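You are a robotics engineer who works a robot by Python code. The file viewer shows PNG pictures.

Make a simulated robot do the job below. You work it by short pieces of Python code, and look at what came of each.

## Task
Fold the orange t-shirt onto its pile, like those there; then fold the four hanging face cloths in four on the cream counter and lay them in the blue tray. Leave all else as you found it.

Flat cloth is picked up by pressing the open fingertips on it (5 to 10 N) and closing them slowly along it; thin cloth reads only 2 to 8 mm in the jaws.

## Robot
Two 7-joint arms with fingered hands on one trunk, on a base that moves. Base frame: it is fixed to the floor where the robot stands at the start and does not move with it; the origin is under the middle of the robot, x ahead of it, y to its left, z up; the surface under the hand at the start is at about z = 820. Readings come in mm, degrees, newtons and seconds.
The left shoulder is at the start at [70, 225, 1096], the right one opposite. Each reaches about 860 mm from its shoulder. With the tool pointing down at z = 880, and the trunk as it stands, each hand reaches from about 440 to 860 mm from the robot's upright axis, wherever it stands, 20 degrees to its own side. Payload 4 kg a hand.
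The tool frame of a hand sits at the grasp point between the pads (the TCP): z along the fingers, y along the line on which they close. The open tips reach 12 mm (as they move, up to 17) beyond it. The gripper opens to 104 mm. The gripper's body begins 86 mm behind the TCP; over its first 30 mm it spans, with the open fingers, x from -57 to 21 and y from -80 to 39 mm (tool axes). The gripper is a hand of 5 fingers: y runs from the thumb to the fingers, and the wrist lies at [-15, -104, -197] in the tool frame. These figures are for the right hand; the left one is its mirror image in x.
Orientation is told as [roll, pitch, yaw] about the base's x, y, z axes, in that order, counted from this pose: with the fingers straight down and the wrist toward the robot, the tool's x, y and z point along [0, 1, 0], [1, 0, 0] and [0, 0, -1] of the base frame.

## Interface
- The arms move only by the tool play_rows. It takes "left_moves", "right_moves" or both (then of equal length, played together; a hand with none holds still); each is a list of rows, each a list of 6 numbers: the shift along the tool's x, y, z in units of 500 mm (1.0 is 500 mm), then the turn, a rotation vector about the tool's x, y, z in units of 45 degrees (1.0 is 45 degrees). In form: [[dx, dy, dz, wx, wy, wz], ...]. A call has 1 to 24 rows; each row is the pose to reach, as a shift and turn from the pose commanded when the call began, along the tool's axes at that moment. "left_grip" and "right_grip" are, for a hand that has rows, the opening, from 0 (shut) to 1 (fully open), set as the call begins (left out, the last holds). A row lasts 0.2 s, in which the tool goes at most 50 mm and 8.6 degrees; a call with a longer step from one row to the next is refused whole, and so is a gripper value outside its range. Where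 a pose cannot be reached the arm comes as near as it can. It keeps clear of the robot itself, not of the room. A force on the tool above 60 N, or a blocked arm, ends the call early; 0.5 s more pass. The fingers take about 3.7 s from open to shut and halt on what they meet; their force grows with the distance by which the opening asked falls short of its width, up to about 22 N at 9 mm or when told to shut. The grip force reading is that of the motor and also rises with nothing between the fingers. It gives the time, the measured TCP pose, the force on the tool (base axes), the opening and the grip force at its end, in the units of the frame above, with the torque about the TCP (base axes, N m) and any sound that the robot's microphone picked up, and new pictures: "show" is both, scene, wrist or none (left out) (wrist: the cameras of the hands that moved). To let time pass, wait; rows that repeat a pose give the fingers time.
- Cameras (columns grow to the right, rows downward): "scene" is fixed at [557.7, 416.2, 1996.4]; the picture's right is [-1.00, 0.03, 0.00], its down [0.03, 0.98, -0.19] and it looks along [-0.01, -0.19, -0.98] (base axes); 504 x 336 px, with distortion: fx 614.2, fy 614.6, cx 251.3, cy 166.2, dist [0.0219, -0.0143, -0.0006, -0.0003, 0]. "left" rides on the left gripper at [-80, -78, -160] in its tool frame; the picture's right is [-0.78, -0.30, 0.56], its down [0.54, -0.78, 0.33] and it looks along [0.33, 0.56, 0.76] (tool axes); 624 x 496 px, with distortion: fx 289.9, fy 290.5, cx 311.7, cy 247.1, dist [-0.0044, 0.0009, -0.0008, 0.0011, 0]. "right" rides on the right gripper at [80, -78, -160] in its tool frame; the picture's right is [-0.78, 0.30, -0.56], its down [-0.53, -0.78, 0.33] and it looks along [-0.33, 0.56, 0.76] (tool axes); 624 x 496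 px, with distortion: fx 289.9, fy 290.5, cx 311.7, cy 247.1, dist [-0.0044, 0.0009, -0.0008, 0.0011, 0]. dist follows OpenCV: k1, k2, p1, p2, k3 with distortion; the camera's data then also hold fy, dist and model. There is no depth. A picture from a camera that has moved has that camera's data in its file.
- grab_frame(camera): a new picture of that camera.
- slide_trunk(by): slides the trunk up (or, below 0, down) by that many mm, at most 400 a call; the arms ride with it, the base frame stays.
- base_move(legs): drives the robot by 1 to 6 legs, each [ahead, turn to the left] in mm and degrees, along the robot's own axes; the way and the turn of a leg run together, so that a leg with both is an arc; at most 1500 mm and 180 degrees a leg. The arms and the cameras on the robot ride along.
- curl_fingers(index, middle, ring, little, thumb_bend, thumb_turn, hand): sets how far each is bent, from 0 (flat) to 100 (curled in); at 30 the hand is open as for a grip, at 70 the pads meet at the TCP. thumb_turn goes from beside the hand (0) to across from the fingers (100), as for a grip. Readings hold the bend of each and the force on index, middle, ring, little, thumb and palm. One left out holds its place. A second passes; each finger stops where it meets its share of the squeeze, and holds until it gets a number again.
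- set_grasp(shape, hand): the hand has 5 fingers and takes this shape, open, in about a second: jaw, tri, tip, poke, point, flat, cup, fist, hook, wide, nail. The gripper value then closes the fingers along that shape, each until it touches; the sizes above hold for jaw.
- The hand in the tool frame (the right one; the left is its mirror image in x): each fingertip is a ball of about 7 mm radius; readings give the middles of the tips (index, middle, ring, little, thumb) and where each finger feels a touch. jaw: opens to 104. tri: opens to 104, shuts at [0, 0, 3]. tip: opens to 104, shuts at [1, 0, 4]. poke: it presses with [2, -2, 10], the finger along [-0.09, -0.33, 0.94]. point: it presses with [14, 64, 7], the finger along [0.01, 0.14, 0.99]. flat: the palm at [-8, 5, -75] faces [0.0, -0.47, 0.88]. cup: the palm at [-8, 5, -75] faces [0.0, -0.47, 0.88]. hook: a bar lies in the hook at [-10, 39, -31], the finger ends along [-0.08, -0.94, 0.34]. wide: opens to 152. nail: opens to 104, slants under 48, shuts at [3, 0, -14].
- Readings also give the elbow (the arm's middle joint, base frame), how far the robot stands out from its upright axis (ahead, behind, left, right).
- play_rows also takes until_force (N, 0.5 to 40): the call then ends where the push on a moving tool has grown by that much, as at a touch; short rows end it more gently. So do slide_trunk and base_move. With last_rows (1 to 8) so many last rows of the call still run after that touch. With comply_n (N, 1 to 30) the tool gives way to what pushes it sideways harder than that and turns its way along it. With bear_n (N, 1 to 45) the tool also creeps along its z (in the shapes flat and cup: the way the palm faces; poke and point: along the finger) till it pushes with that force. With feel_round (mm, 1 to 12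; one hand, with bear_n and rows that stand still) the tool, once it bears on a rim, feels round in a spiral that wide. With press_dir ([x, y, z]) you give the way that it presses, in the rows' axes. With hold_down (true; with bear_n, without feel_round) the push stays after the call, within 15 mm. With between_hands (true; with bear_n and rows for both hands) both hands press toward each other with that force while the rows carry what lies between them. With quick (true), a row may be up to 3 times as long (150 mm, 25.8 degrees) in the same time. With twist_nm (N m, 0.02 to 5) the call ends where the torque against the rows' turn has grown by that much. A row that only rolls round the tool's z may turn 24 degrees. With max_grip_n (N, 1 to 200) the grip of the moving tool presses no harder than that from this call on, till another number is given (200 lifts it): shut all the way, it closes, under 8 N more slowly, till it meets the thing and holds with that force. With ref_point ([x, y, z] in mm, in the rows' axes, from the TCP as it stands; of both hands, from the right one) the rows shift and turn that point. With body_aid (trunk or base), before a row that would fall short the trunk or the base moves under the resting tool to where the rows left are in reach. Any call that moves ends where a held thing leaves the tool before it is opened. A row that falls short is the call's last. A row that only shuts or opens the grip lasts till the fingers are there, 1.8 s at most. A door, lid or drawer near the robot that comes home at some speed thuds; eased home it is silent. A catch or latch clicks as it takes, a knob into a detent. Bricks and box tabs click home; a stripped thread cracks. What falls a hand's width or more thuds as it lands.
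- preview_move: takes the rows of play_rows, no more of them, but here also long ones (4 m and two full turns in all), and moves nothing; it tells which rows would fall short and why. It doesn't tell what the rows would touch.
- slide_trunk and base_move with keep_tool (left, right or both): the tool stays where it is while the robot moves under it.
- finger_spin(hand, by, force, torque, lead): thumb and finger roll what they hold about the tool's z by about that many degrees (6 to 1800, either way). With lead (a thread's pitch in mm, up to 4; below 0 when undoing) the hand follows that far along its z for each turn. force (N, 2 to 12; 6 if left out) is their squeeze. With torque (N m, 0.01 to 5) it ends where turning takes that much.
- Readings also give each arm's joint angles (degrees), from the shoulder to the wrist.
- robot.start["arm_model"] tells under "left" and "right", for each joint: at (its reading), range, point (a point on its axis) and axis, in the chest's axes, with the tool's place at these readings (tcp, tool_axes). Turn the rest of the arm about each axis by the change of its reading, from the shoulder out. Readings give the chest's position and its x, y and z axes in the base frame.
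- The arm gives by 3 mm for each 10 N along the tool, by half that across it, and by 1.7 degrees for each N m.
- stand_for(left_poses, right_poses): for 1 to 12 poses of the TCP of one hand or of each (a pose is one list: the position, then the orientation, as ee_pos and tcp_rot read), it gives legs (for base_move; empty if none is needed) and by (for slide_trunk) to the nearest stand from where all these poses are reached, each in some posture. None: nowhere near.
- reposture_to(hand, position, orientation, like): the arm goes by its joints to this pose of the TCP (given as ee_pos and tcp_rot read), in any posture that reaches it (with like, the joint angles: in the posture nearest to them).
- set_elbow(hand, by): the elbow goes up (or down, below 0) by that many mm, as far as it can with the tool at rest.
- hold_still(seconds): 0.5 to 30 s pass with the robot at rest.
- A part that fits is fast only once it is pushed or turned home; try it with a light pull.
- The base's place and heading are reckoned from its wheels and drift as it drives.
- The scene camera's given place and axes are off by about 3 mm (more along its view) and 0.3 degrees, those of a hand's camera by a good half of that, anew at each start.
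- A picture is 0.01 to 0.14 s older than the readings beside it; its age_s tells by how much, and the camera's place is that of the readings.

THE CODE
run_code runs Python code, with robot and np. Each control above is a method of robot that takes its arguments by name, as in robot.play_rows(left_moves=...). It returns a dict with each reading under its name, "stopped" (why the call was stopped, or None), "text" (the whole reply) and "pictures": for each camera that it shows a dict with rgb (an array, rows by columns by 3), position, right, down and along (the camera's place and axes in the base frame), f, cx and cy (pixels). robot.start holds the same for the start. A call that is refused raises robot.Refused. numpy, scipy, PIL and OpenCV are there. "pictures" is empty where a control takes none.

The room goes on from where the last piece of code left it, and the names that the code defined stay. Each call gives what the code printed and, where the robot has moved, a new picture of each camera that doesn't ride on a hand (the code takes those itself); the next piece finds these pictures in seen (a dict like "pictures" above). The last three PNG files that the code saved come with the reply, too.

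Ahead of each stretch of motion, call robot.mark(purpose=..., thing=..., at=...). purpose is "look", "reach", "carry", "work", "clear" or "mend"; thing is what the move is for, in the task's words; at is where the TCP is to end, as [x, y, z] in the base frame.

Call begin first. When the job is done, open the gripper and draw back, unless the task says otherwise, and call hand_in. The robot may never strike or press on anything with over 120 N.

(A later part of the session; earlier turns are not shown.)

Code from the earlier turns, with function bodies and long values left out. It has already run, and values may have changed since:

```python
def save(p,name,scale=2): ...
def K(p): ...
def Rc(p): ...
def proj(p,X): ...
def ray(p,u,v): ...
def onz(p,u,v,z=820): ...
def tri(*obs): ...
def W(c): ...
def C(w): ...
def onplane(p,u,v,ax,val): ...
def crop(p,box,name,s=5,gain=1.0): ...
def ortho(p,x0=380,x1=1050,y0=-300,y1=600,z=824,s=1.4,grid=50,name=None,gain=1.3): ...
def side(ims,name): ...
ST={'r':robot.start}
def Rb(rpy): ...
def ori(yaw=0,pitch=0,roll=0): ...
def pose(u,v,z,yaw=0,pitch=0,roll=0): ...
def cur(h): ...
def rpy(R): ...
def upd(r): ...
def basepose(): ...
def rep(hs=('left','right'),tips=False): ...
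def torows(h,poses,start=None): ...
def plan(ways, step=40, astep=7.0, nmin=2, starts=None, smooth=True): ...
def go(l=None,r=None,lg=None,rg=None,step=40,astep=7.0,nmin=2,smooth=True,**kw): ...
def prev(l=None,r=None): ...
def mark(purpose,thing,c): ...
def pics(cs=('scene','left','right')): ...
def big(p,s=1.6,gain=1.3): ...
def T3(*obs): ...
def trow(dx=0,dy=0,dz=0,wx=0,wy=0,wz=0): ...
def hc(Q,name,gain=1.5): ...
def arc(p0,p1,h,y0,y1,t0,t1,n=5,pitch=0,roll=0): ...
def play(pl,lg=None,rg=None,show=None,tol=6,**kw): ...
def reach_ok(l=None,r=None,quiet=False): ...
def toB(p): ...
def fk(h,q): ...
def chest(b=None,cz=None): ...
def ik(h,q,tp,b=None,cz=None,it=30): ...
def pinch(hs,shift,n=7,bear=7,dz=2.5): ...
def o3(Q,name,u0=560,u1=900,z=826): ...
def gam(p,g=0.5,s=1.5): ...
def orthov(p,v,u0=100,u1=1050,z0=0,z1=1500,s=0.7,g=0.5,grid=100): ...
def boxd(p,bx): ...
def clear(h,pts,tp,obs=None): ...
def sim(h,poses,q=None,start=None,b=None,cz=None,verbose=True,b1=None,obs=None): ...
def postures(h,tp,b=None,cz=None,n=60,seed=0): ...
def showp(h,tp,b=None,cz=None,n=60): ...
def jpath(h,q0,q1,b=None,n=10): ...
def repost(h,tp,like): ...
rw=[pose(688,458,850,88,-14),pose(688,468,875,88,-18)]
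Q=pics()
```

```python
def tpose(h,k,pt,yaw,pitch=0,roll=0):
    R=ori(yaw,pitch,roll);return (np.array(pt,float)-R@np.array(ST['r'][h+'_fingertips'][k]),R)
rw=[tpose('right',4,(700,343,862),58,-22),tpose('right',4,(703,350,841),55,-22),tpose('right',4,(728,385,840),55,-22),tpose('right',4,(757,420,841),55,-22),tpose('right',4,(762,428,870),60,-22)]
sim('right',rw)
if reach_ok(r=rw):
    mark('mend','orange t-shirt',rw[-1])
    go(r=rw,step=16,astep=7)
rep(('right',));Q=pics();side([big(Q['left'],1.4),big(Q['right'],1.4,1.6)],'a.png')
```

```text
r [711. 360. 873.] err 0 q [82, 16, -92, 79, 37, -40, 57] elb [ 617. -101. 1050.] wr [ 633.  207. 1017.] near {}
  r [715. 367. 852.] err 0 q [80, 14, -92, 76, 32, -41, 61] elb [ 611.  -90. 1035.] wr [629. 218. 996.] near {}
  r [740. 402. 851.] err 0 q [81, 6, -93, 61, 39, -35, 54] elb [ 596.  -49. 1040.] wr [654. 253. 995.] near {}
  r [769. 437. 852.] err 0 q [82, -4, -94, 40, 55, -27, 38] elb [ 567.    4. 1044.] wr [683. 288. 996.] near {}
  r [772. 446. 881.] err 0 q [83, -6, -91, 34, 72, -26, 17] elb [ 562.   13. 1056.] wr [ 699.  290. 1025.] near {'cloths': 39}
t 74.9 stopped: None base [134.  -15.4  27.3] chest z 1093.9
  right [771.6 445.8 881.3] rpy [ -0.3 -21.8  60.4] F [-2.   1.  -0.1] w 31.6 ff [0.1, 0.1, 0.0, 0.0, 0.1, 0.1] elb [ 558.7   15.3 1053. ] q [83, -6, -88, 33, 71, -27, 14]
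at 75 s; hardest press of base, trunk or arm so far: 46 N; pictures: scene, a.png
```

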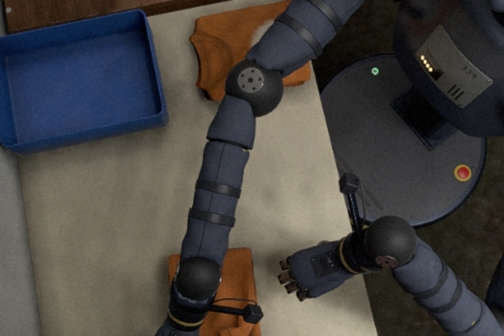

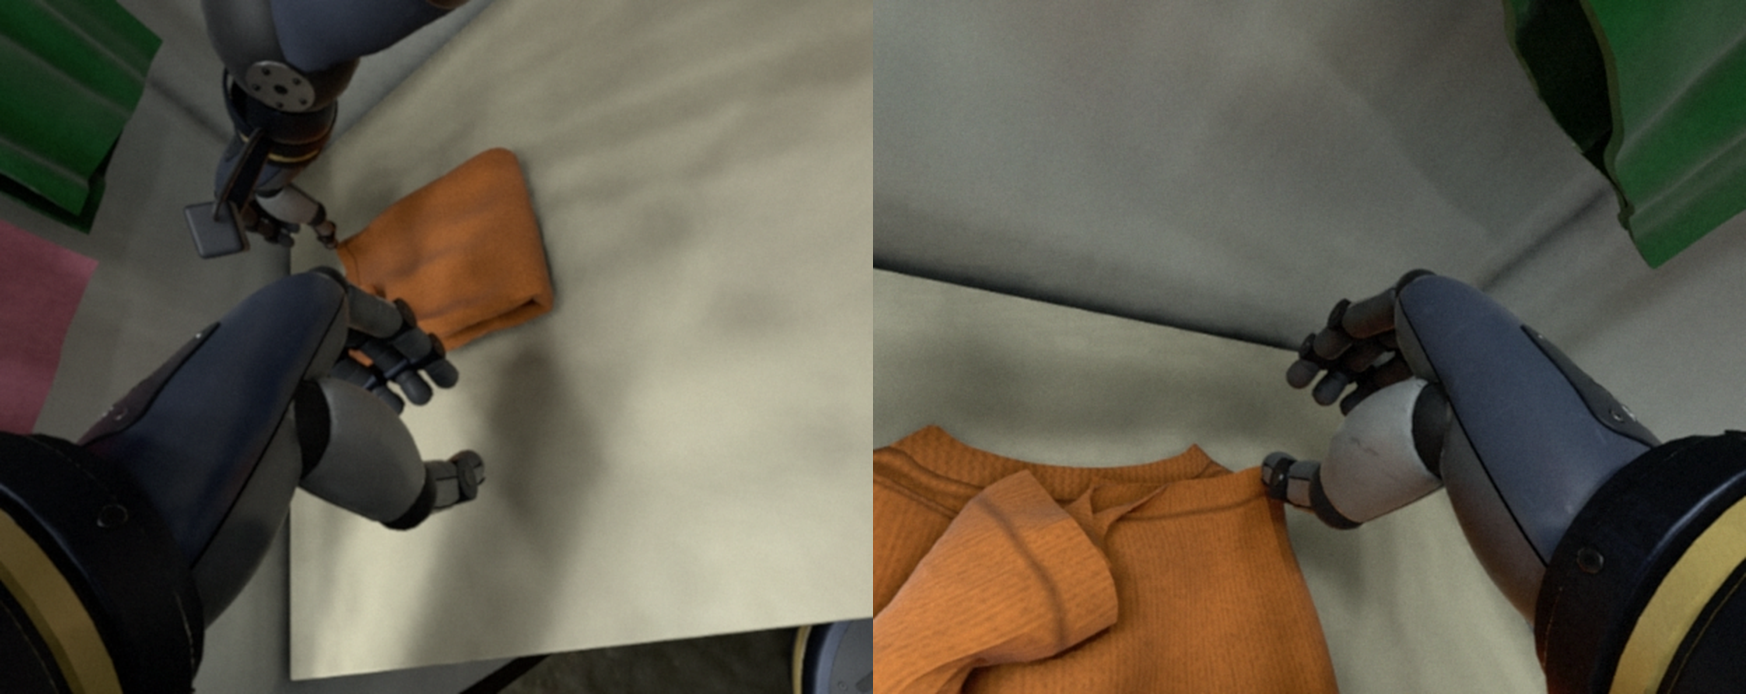

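```python
rw=[tpose('right',4,(712,375,872),112,-22)]
sim('right',rw+[tpose('right',4,(700,385,841),115,-22),tpose('right',4,(630,435,841),115,-22)])
if reach_ok(r=rw):
    mark('mend','orange t-shirt',rw[-1])
    go(r=rw)
rep(('right',));Q2=pics();side([big(Q2['left'],1.4),big(Q2['right'],1.4,1.6)],'a.png')
side([ortho(Q['right'],580,820,200,480,z=843,s=2.2,grid=20,gain=1.6),ortho(Q2['right'],580,820,200,480,z=843,s=2.2,grid=20,gain=1.6),ortho(Q2['scene'],580,820,200,420,z=843,s=2.2,grid=20)],'b.png');Q=Q2
```

```text
r [704. 394. 884.] err 4 q [81, -9, -59, 13, 113, -67, -78] elb [ 554.   23. 1051.] wr [ 777.  238. 1028.] near {'cloths': 40}
  r [691. 404. 853.] err 10 q [77, -10, -57, 13, 111, -66, -82] elb [ 547.   27. 1035.] wr [765. 246. 998.] near {}
  r [621. 454. 853.] err 8 q [78, -20, -55, 7, 109, -62, -81] elb [ 509.   68. 1044.] wr [705. 304. 997.] near {}
right hand would fall short: row 1 (row 1: the arm is stretched; short by 5.0 mm and 4.0 degrees; no clear posture reaches the last pose from here; it does with the base 100.0 mm ahead and 0.0 to the left; it does with the tool turned by [28.0, -5.0, -8.0] degrees about the base axes; with body_aid the robot looks for a place from which the rows are in reach)
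t 74.9 stopped: None base [134.  -15.4  27.3] chest z 1093.9
  right [771.6 445.8 881.3] rpy [ -0.3 -21.8  60.4] F [-2.   1.  -0.1] w 31.6 ff [0.1, 0.1, 0.0, 0.0, 0.1, 0.1] elb [ 558.7   15.3 1053. ] q [83, -6, -88, 33, 71, -27, 14]
at 75 s; hardest press of base, trunk or arm so far: 46 N; pictures: scene, a.png, b.png
```

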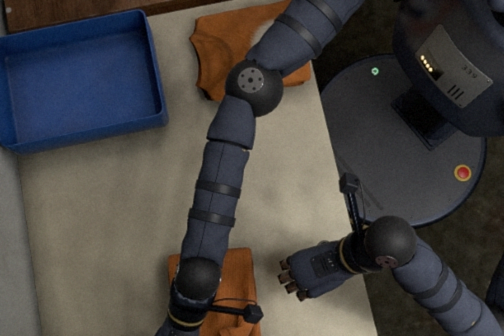

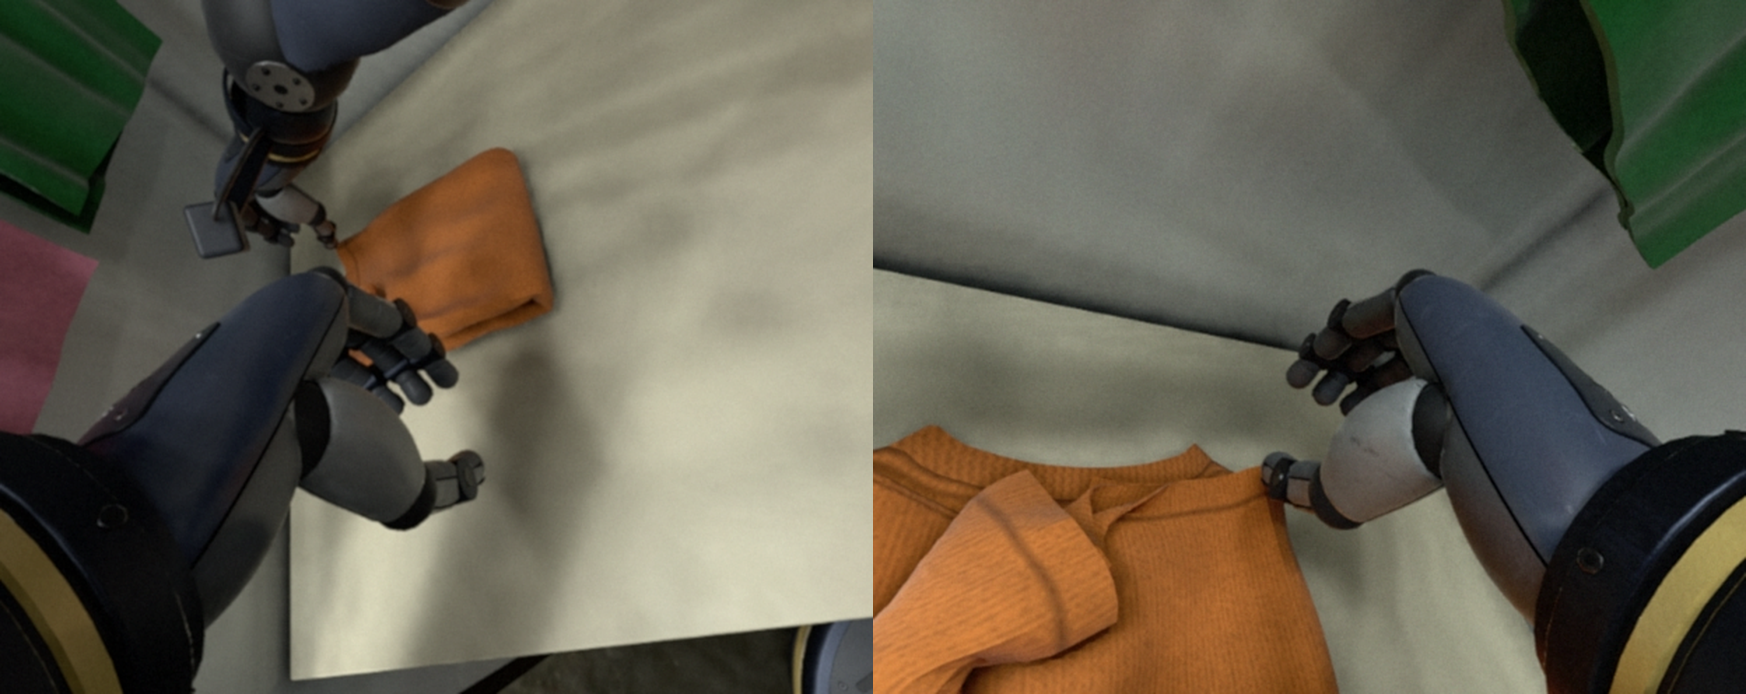

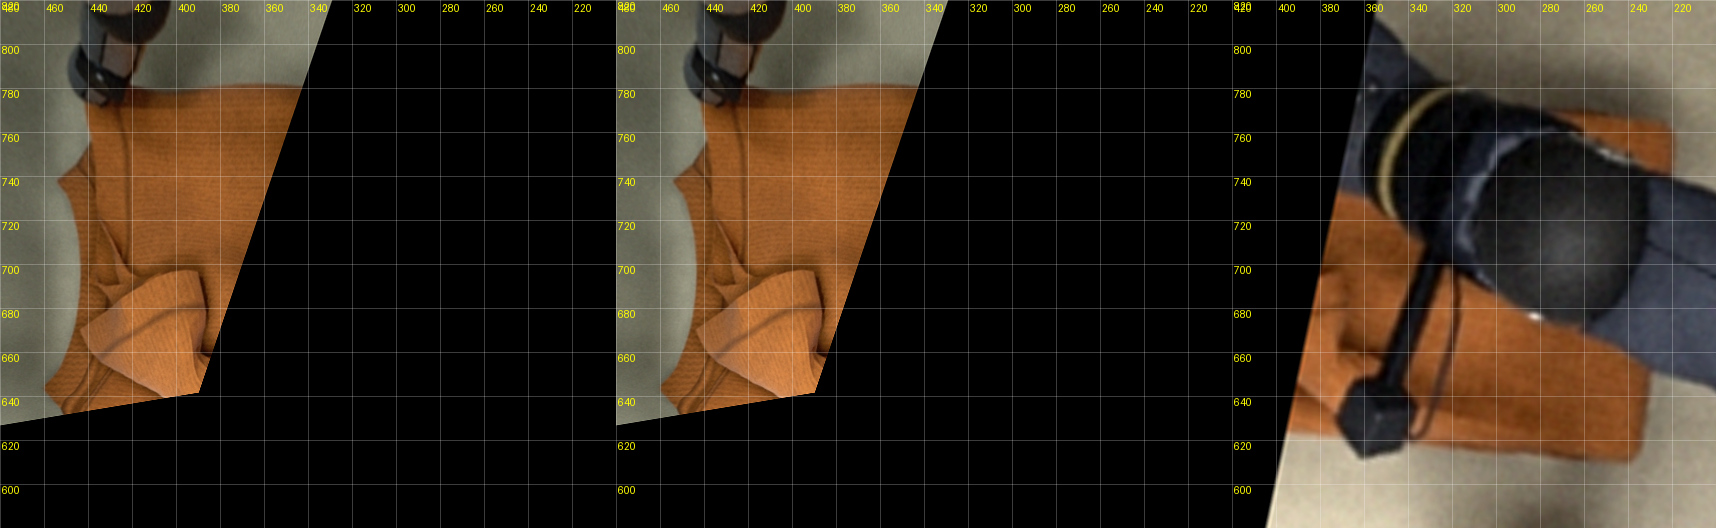

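```python
rw=[tpose('right',4,(703,368,868),96,-27)]
rw2=[tpose('right',4,(697,374,841),96,-27),tpose('right',4,(665,402,840),97,-27),tpose('right',4,(628,437,840),98,-27),tpose('right',4,(624,440,872),96,-27)]
lw=[pose(485,215,935,-15)]
sim('left',lw);sim('right',rw+rw2)
if reach_ok(l=lw) and reach_ok(r=rw+rw2):
    mark('mend','orange t-shirt',rw2[-1])
    go(lw,rw)
    if ST['ok']: go(r=rw2,step=16)
rep();Q=pics();side([big(Q['left'],1.4),big(Q['right'],1.4,1.6)],'a.png')
side([ortho(Q['left'],580,820,200,480,z=838,s=2.2,grid=20),ortho(Q['right'],580,820,200,480,z=838,s=2.2,grid=20,gain=1.6),ortho(Q['scene'],580,820,200,420,z=838,s=2.2,grid=20)],'b.png')
```

```text
l [485. 215. 935.] err 0 q [55, 27, -44, 131, 56, -101, 34] elb [255. 457. 936.] wr [ 388.  257. 1132.] near {}
  r [701. 388. 882.] err 0 q [72, 9, -68, 53, 107, -41, -48] elb [ 595.  -70. 1000.] wr [ 735.  208. 1010.] near {'cloths': 42}
  r [695. 394. 855.] err 0 q [70, 8, -68, 51, 107, -40, -51] elb [588. -63. 986.] wr [728. 214. 983.] near {}
  r [662. 422. 854.] err 0 q [70, 4, -70, 51, 105, -37, -48] elb [580. -44. 987.] wr [699. 242. 982.] near {}
  r [625. 457. 854.] err 0 q [71, -1, -72, 49, 103, -35, -45] elb [565. -16. 990.] wr [665. 278. 982.] near {}
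  r [622. 460. 886.] err 0 q [74, 0, -75, 53, 99, -33, -34] elb [ 575.  -20. 1010.] wr [ 656.  279. 1014.] near {'cloths': 33}
t 79.1 stopped: None base [134.  -15.4  27.3] chest z 1094.1
  left [485.1 215.2 934.7] rpy [ -0.2  -0.1 -15. ] F [ 0.9  0.5 -1.6] w 32.6 ff [0.0, 0.0, 0.1, 0.0, 0.0, 0.0] elb [250.3 465.7 946.9] q [58, 29, -47, 131, 57, -98, 36]
  right [622.  460.  884.9] rpy [  0.1 -26.9  96.3] F [-0.1  1.2 -1.3] w 32.0 ff [0.0, 0.0, 0.0, 0.0, 0.1, 0.1] elb [ 570.9  -18.4 1010. ] q [74, 0, -75, 52, 100, -34, -36]
at 79 s; hardest press of base, trunk or arm so far: 46 N; pictures: scene, a.png, b.png
```

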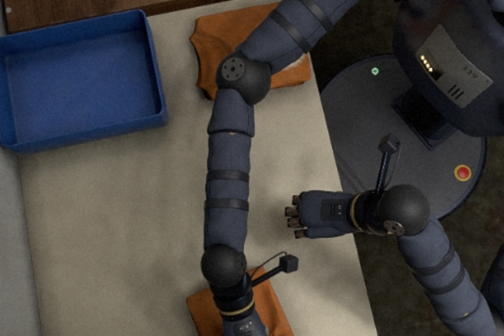

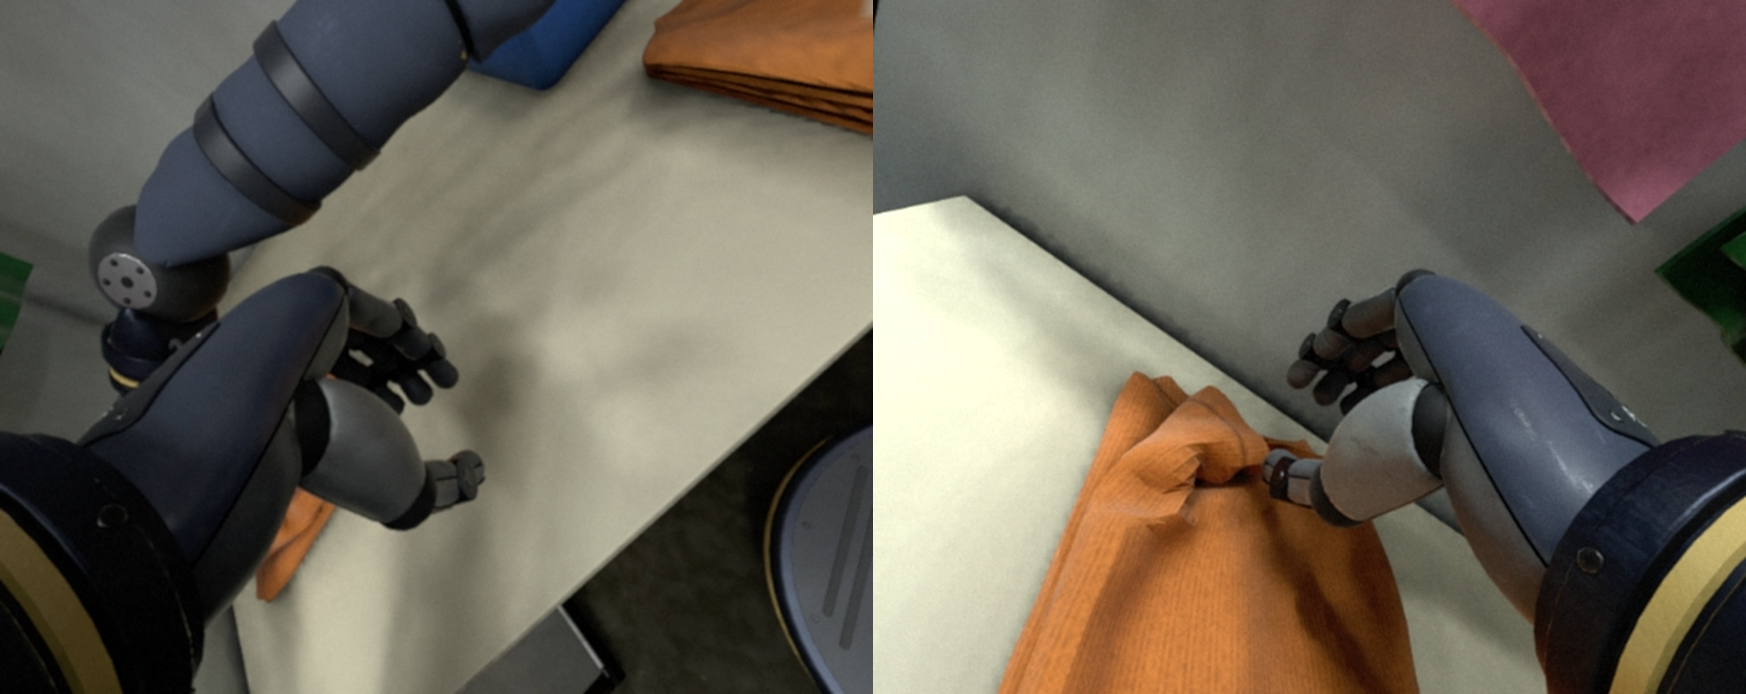

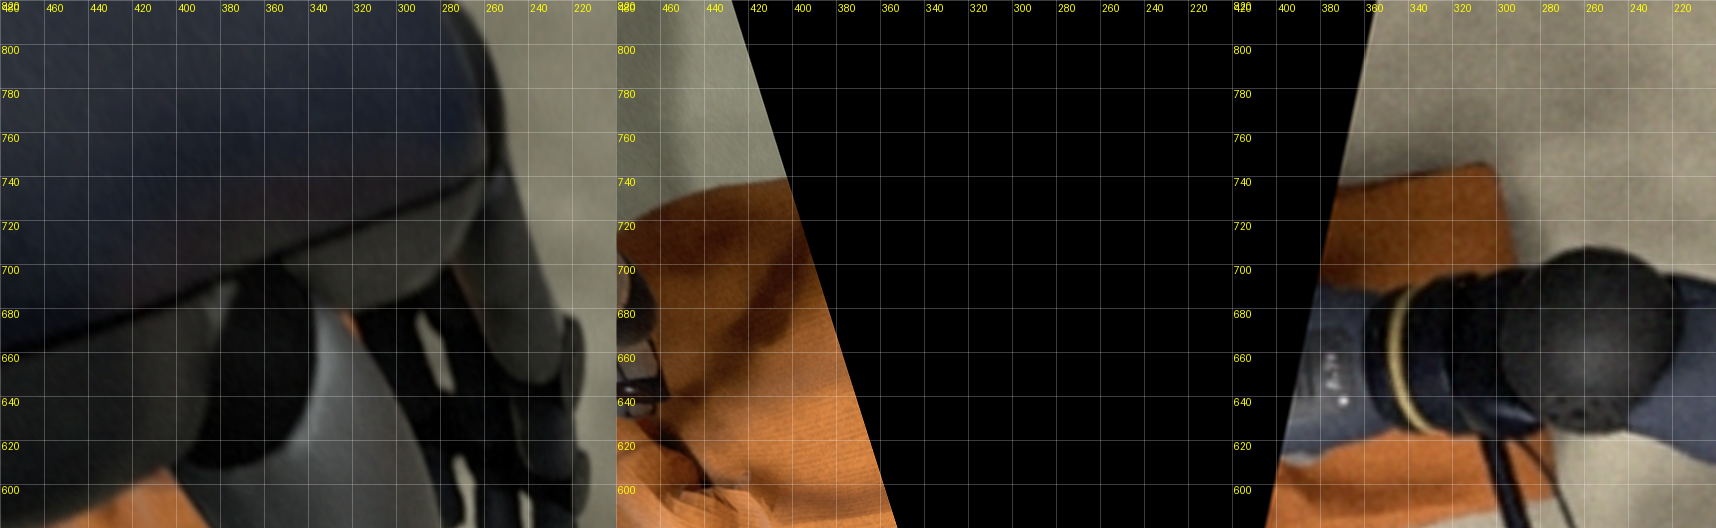

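```python
rw=[pose(640,430,905,92,-22),pose(700,365,915,85,-8)]
sim('right',rw)
mark('mend','orange t-shirt',rw[-1])
if reach_ok(r=rw): go(r=rw,step=35)
rep(('right',));Q2=pics();side([big(Q2['left'],1.4),big(Q2['right'],1.4,1.6)],'a.png')
side([ortho(Q2['right'],500,800,240,540,z=838,s=2.6,grid=20,gain=1.6),ortho(Q2['scene'],500,800,240,420,z=838,s=2.6,grid=20)],'b.png')
crop(Q['right'],(130,240,330,420),'c.png',5,1.5)
```

```text
r [640. 430. 905.] err 0 q [80, 5, -81, 60, 94, -35, -19] elb [ 594.  -44. 1041.] wr [ 661.  260. 1048.] near {'cloths': 31}
  r [700. 365. 915.] err 0 q [87, 9, -84, 58, 94, -49, -13] elb [ 606.  -62. 1082.] wr [ 703.  233. 1096.] near {'cloths': 37}
t 81.0 stopped: None base [134.  -15.4  27.3] chest z 1094.0
  right [699.5 364.2 915.8] rpy [-0.1 -8.  84.7] F [-0.9  1.3 -1.3] w 32.0 ff [0.1, 0.0, 0.0, 0.0, 0.0, 0.0] elb [ 604.6  -62.1 1080. ] q [87, 9, -84, 58, 93, -49, -12]
at 81 s; hardest press of base, trunk or arm so far: 46 N; pictures: scene, a.png, b.png, c.png
```

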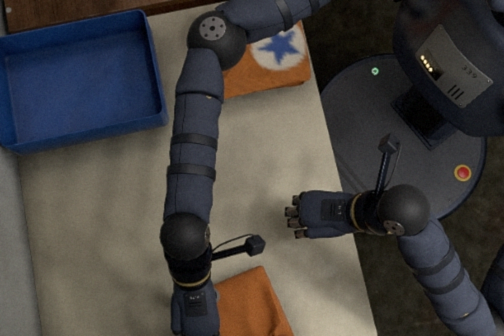

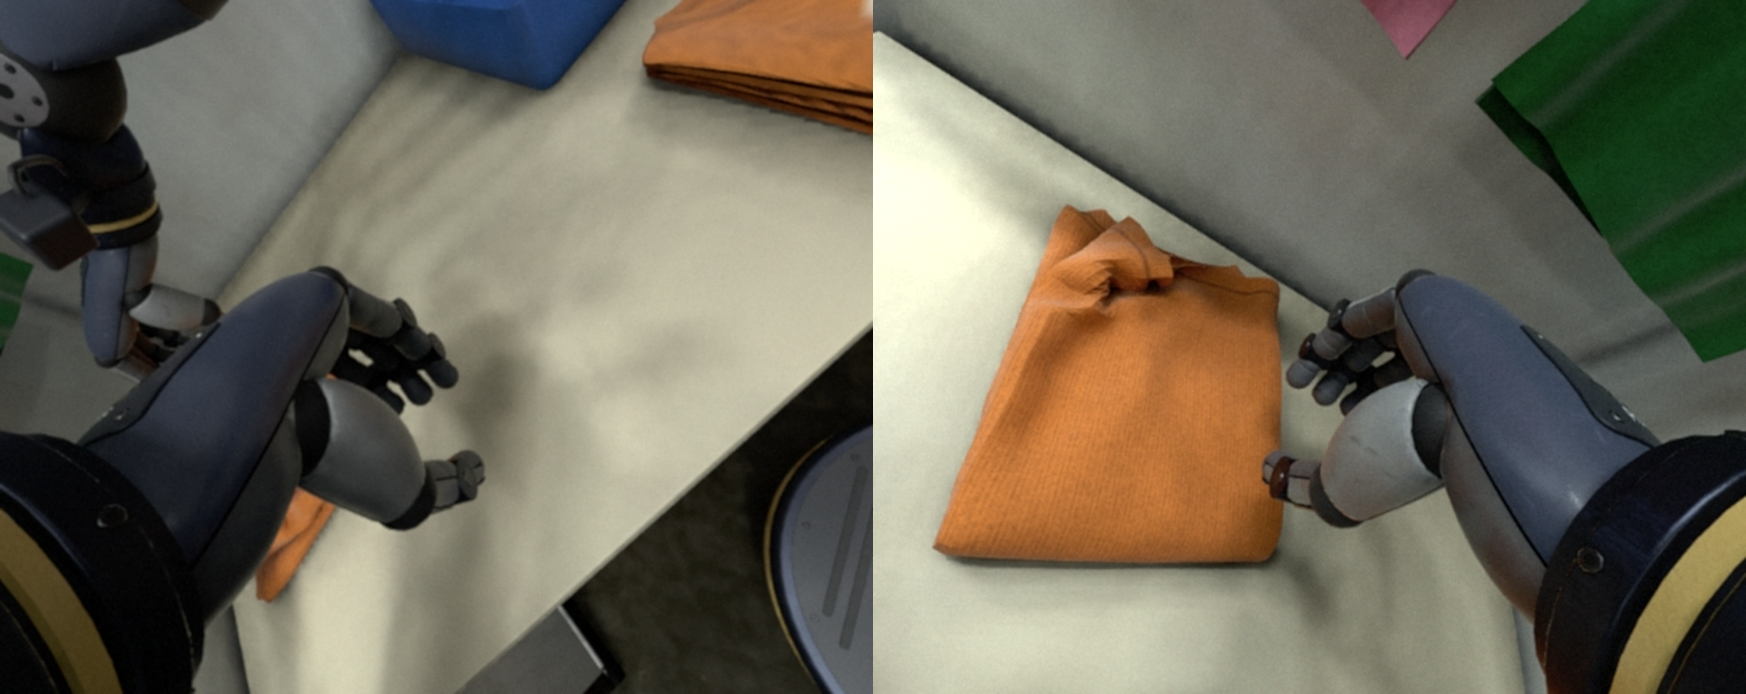

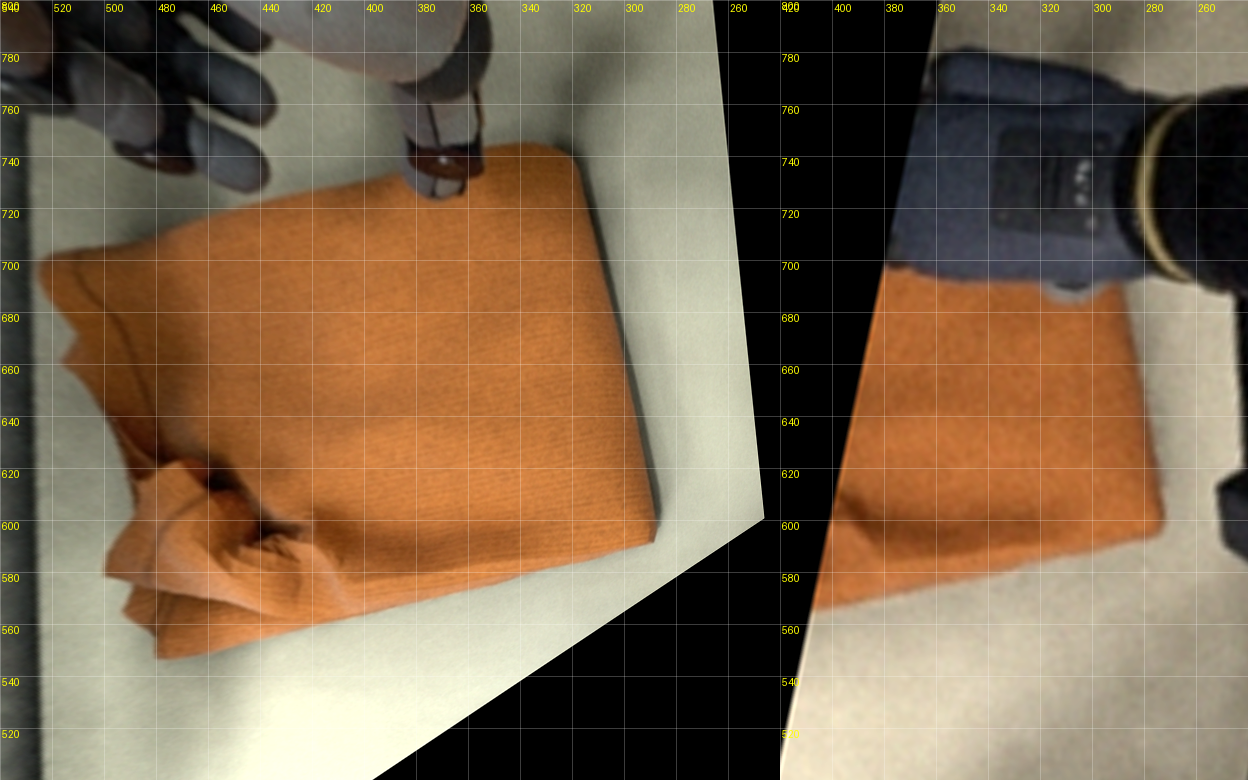

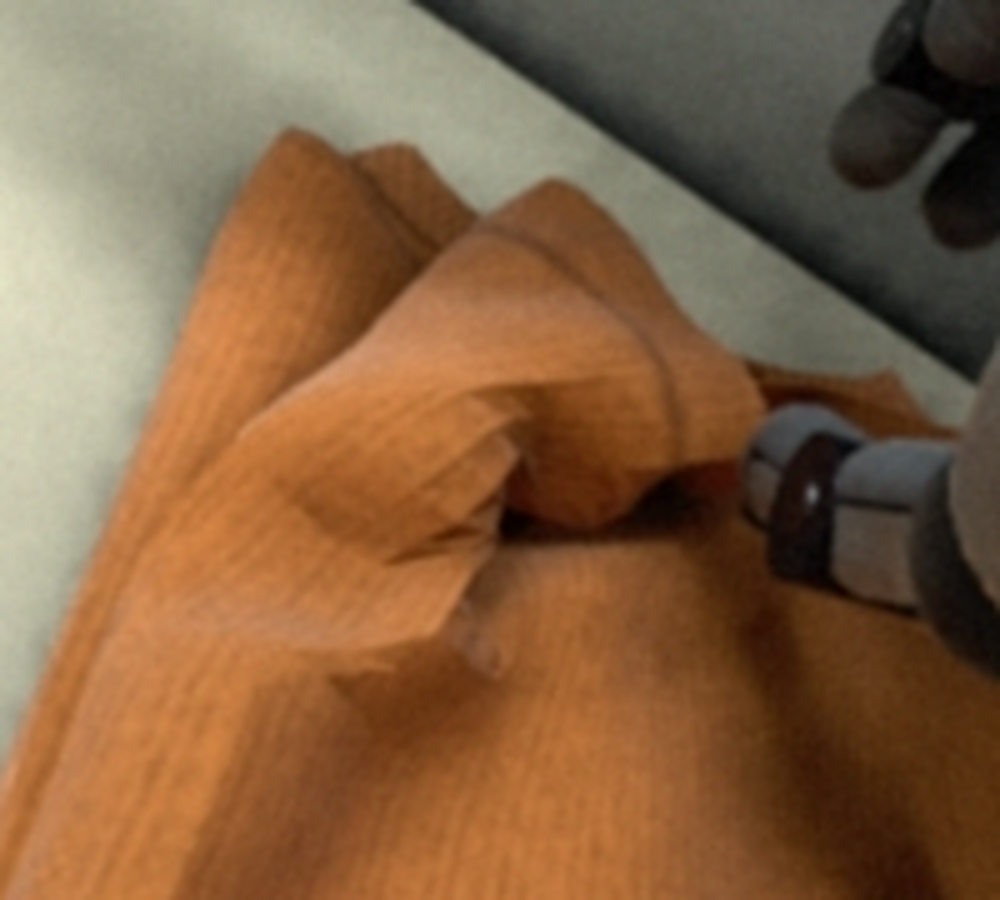

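```python
def spheres(h,pts,tp):
    sh,el,wr=pts[1],pts[3],pts[5];t=np.linspace(0,1,7)[:,None];p,R=tp;sx=1 if h=='right' else -1
    loc=np.array([[80,-78,-160,24],[45,-75,-155,12],[-15,-70,-150,42],[-15,-25,-100,40],[-15,15,-70,36],[-15,20,-30,28],[0,-35,-45,18],[0,0,0,14]],float)
    c=np.vstack([sh+(el-sh)*t,el+(wr-el)*t,p+(loc[:,:3]*[sx,1,1])@R.T]);r=np.r_[np.full(7,52),52-10*t[:,0],loc[:,3]]
    return c,r
def sim2(l=None,r=None,ql=None,qr=None,sl=None,sr=None,b=None,cz=None,b1=None,obs=None,verbose=True):
    q={'left':np.array(ST['r']['left_joint angles'] if ql is None else ql,float),'right':np.array(ST['r']['right_joint angles'] if qr is None else qr,float)}
    st={'left':sl or cur('left'),'right':sr or cur('right')}
    n=len(l or r);l=l or [st['left']]*n;r=r or [st['right']]*n
    for a,c in zip(l,r):
        pl=plan({'left':[a],'right':[c]},starts=st,nmin=8 if b1 is not None else 2);N=len(pl['left']);gap=1e9;worst={'left':{},'right':{}};em={'left':0,'right':0};el={}
        for i in range(N):
            bb=b if b1 is None else np.array(b)+(np.array(b1)-np.array(b))*(i+1)/N;sp={}
            for h in q:
                q[h],e,pts=ik(h,q[h],pl[h][i],bb,cz);em[h]=max(em[h],e);sp[h]=spheres(h,pts,pl[h][i]);el[h]=pts[3]
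                for k,v in clear(h,pts,pl[h][i],obs).items(): worst[h][k]=min(worst[h].get(k,1e9),v)
            gap=min(gap,(np.linalg.norm(sp['left'][0][:,None]-sp['right'][0][None],axis=2)-sp['left'][1][:,None]-sp['right'][1][None]).min())
        st={'left':a,'right':c}
        if verbose:
            print('gap',round(gap))
            for h in q: print('   ',h[0],np.round(st[h][0]),'err',round(em[h]),'q',np.round(q[h]).astype(int).tolist(),'elb',np.round(el[h]),{k:v for k,v in worst[h].items() if v<35})
    return q['left'],q['right']
lpk=pose(455,285,945,0)
ql,qr=sim2([lpk],[pose(648,398,875,45)])
sim2(None,[pose(648,398,843,45),pose(665,290,843,65),pose(640,180,843,98),pose(585,105,843,122)],ql,qr,lpk,pose(648,398,875,45));
```

```text
gap 51
    l [455. 285. 945.] err 0 q [55, 40, -39, 136, 58, -102, 44] elb [199. 498. 957.] {}
    r [648. 398. 875.] err 0 q [93, -4, -100, 60, 67, -59, 56] elb [ 570.    5. 1107.] {'cloths': 16}
gap 40
    l [455. 285. 945.] err 0 q [55, 40, -39, 136, 58, -102, 44] elb [199. 498. 957.] {}
    r [648. 398. 843.] err 0 q [90, -5, -101, 60, 65, -57, 58] elb [ 569.    7. 1091.] {'cloths': 16}
gap 21
    l [455. 285. 945.] err 0 q [55, 40, -39, 136, 58, -102, 44] elb [199. 498. 957.] {}
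    r [665. 290. 843.] err 0 q [91, 19, -101, 84, 71, -47, 37] elb [ 623. -116. 1097.] {}
gap 50
    l [455. 285. 945.] err 0 q [55, 40, -39, 136, 58, -102, 44] elb [199. 498. 957.] {}
    r [640. 180. 843.] err 0 q [88, 38, -97, 96, 98, -46, -17] elb [ 627. -226. 1084.] {}
gap 147
    l [455. 285. 945.] err 0 q [55, 40, -39, 136, 58, -102, 44] elb [199. 498. 957.] {}
    r [585. 105. 843.] err 0 q [85, 48, -94, 107, 110, -55, -45] elb [ 614. -282. 1074.] {}
at 81 s; hardest press of base, trunk or arm so far: 46 N; pictures: none, as the robot has not moved
```

```python
mark('mend','orange t-shirt',[648,398,843])
go([lpk],[pose(650,396,872,45)],rg=0.75,nmin=8)
go(r=pose(650,396,846,45),nmin=3)
r=upd(robot.play_rows(right_moves=[trow(dz=2),trow(dz=3)]+[trow(dz=3)]*3,bear_n=4))
rep(tips=True);Q=pics();side([big(Q['left'],1.4),big(Q['right'],1.4,1.6)],'a.png')
```

```text
t 85.8 stopped: None base [134.  -15.4  27.3] chest z 1092.5
  left [454.3 284.9 946. ] rpy [ 0.1  0.1 -0.1] F [-0.3  0.6 -0.3] w 32.6 ff [0.0, 0.1, 0.0, 0.1, 0.0, 0.0] elb [194.5 505.4 971. ] q [58, 42, -42, 136, 60, -100, 45]
    tips [[477.5, 278.9, 941.9], [477.2, 296.4, 943.4], [476.5, 312.5, 945.5], [479.5, 326.6, 958.1], [431.2, 285.2, 942.7]]
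  right [650.2 396.  842.5] rpy [ 0.3  0.  45.1] F [1.4 2.4 2.8] w 69.4 ff [0.0, 0.1, 0.1, 0.0, 0.0, 0.0] elb [ 569.6    2.2 1069. ] q [86, -3, -94, 60, 59, -60, 55]
    tips [[676.2, 430.1, 837.8], [687.1, 417.2, 838.3], [695.6, 403.6, 842.3], [707.4, 394.0, 854.2], [621.5, 366.4, 840.1]]
at 86 s; hardest press of base, trunk or arm so far: 46 N; pictures: scene, a.png
```

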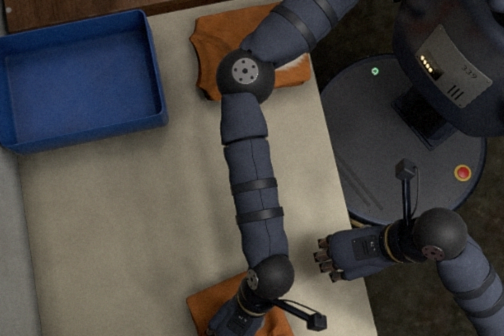

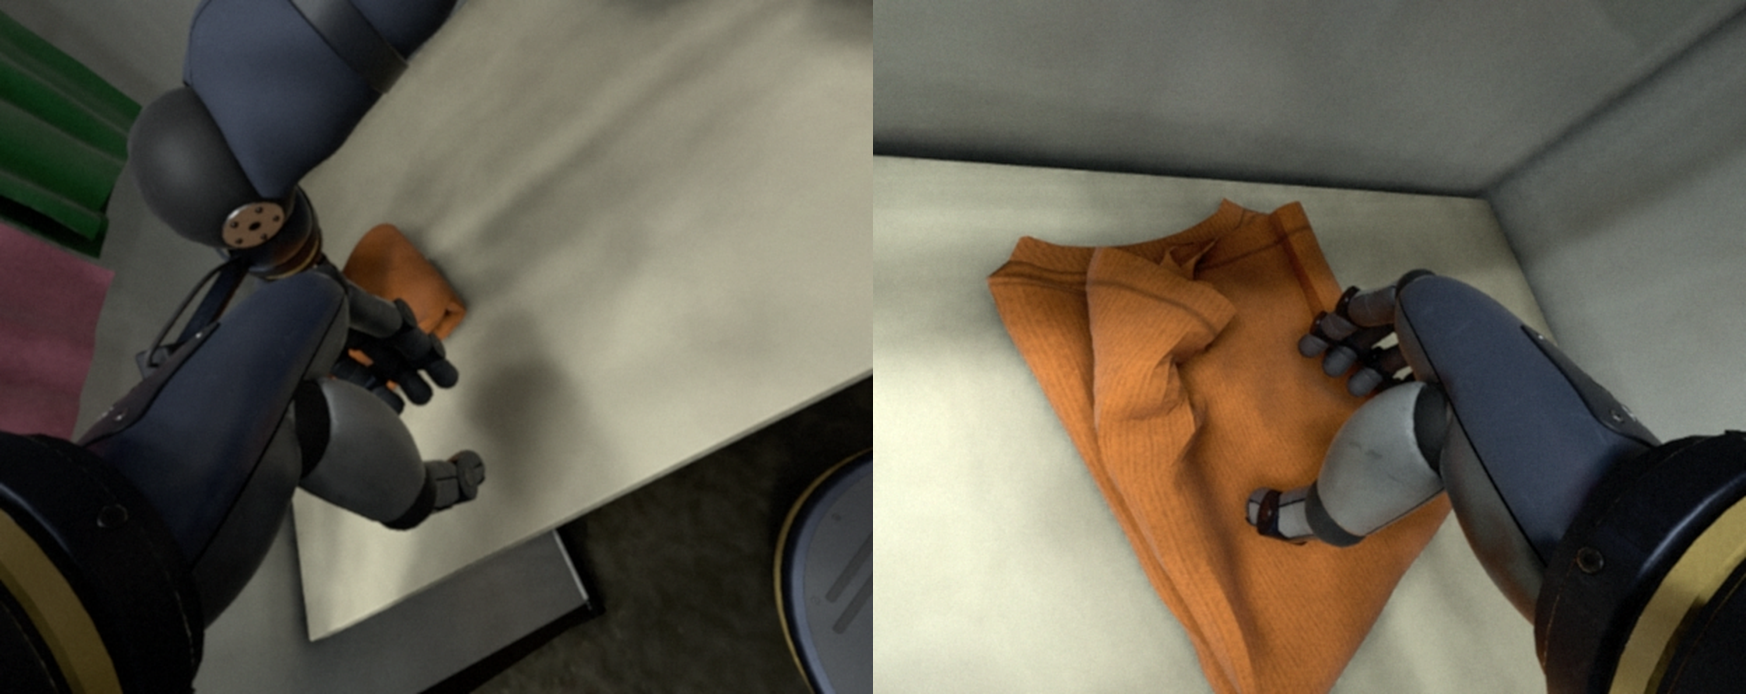

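```python
mark('mend','orange t-shirt',[585,105,842])
rw=[pose(680,290,841.5,66),pose(668,215,841.5,86)]
if reach_ok(r=rw): go(r=rw,step=25,astep=6)
rep(('right',));Q=pics();side([big(Q['left'],1.4),big(Q['right'],1.4,1.4)],'a.png')
```

```text
t 88.1 stopped: None base [134.  -15.4  27.3] chest z 1091.8
  right [667.1 215.8 842.1] rpy [ 0.1  0.2 86.1] F [2.6 1.9 2.8] w 69.4 ff [0.1, 0.0, 0.0, 0.1, 0.0, 0.1] elb [ 626.2 -195.1 1058. ] q [83, 33, -89, 90, 86, -50, -2]
at 88 s; hardest press of base, trunk or arm so far: 46 N; pictures: scene, a.png
```

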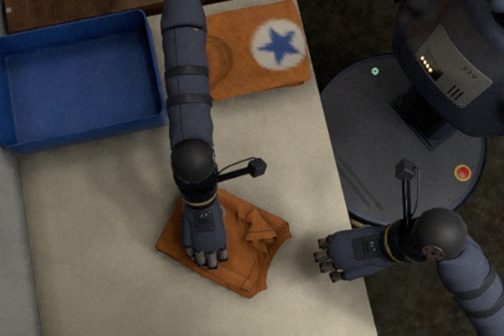

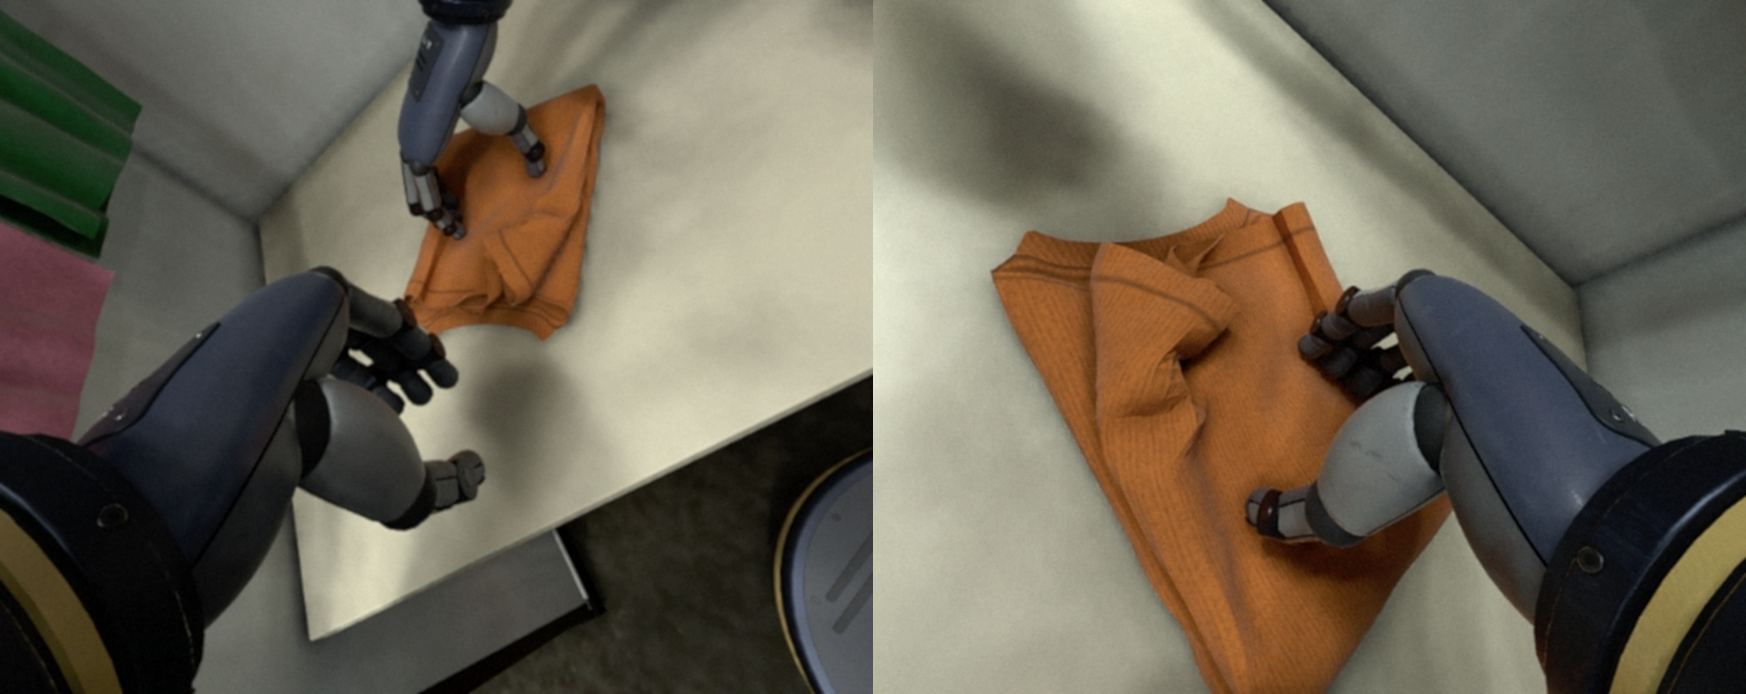

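```python
crop(Q['left'],(280,50,450,260),'a.png',5.5,1.5)
side([ortho(Q['left'],520,800,80,340,z=845,s=2.2,grid=20),ortho(Q['right'],520,800,80,340,z=845,s=2.2,grid=20,gain=1.5),ortho(Q['scene'],520,800,80,340,z=845,s=2.2,grid=20)],'b.png')
crop(Q['right'],(70,130,330,400),'c.png',4,1.5)
print(T3((Q['left'],483/1.4,250/1.4),(Q['right'],(1234-873)/1.4,300/1.4)))
print(T3((Q['left'],517/1.4,306/1.4),(Q['right'],(1105-873)/1.4,244/1.4)))
```

```text
(array([610.6, 244.2, 857.9]), [0.5, 0.5])
(array([555.9, 244.9, 843.4]), [0.5, 0.5])
at 88 s; hardest press of base, trunk or arm so far: 46 N; pictures: a.png, b.png, c.png
```

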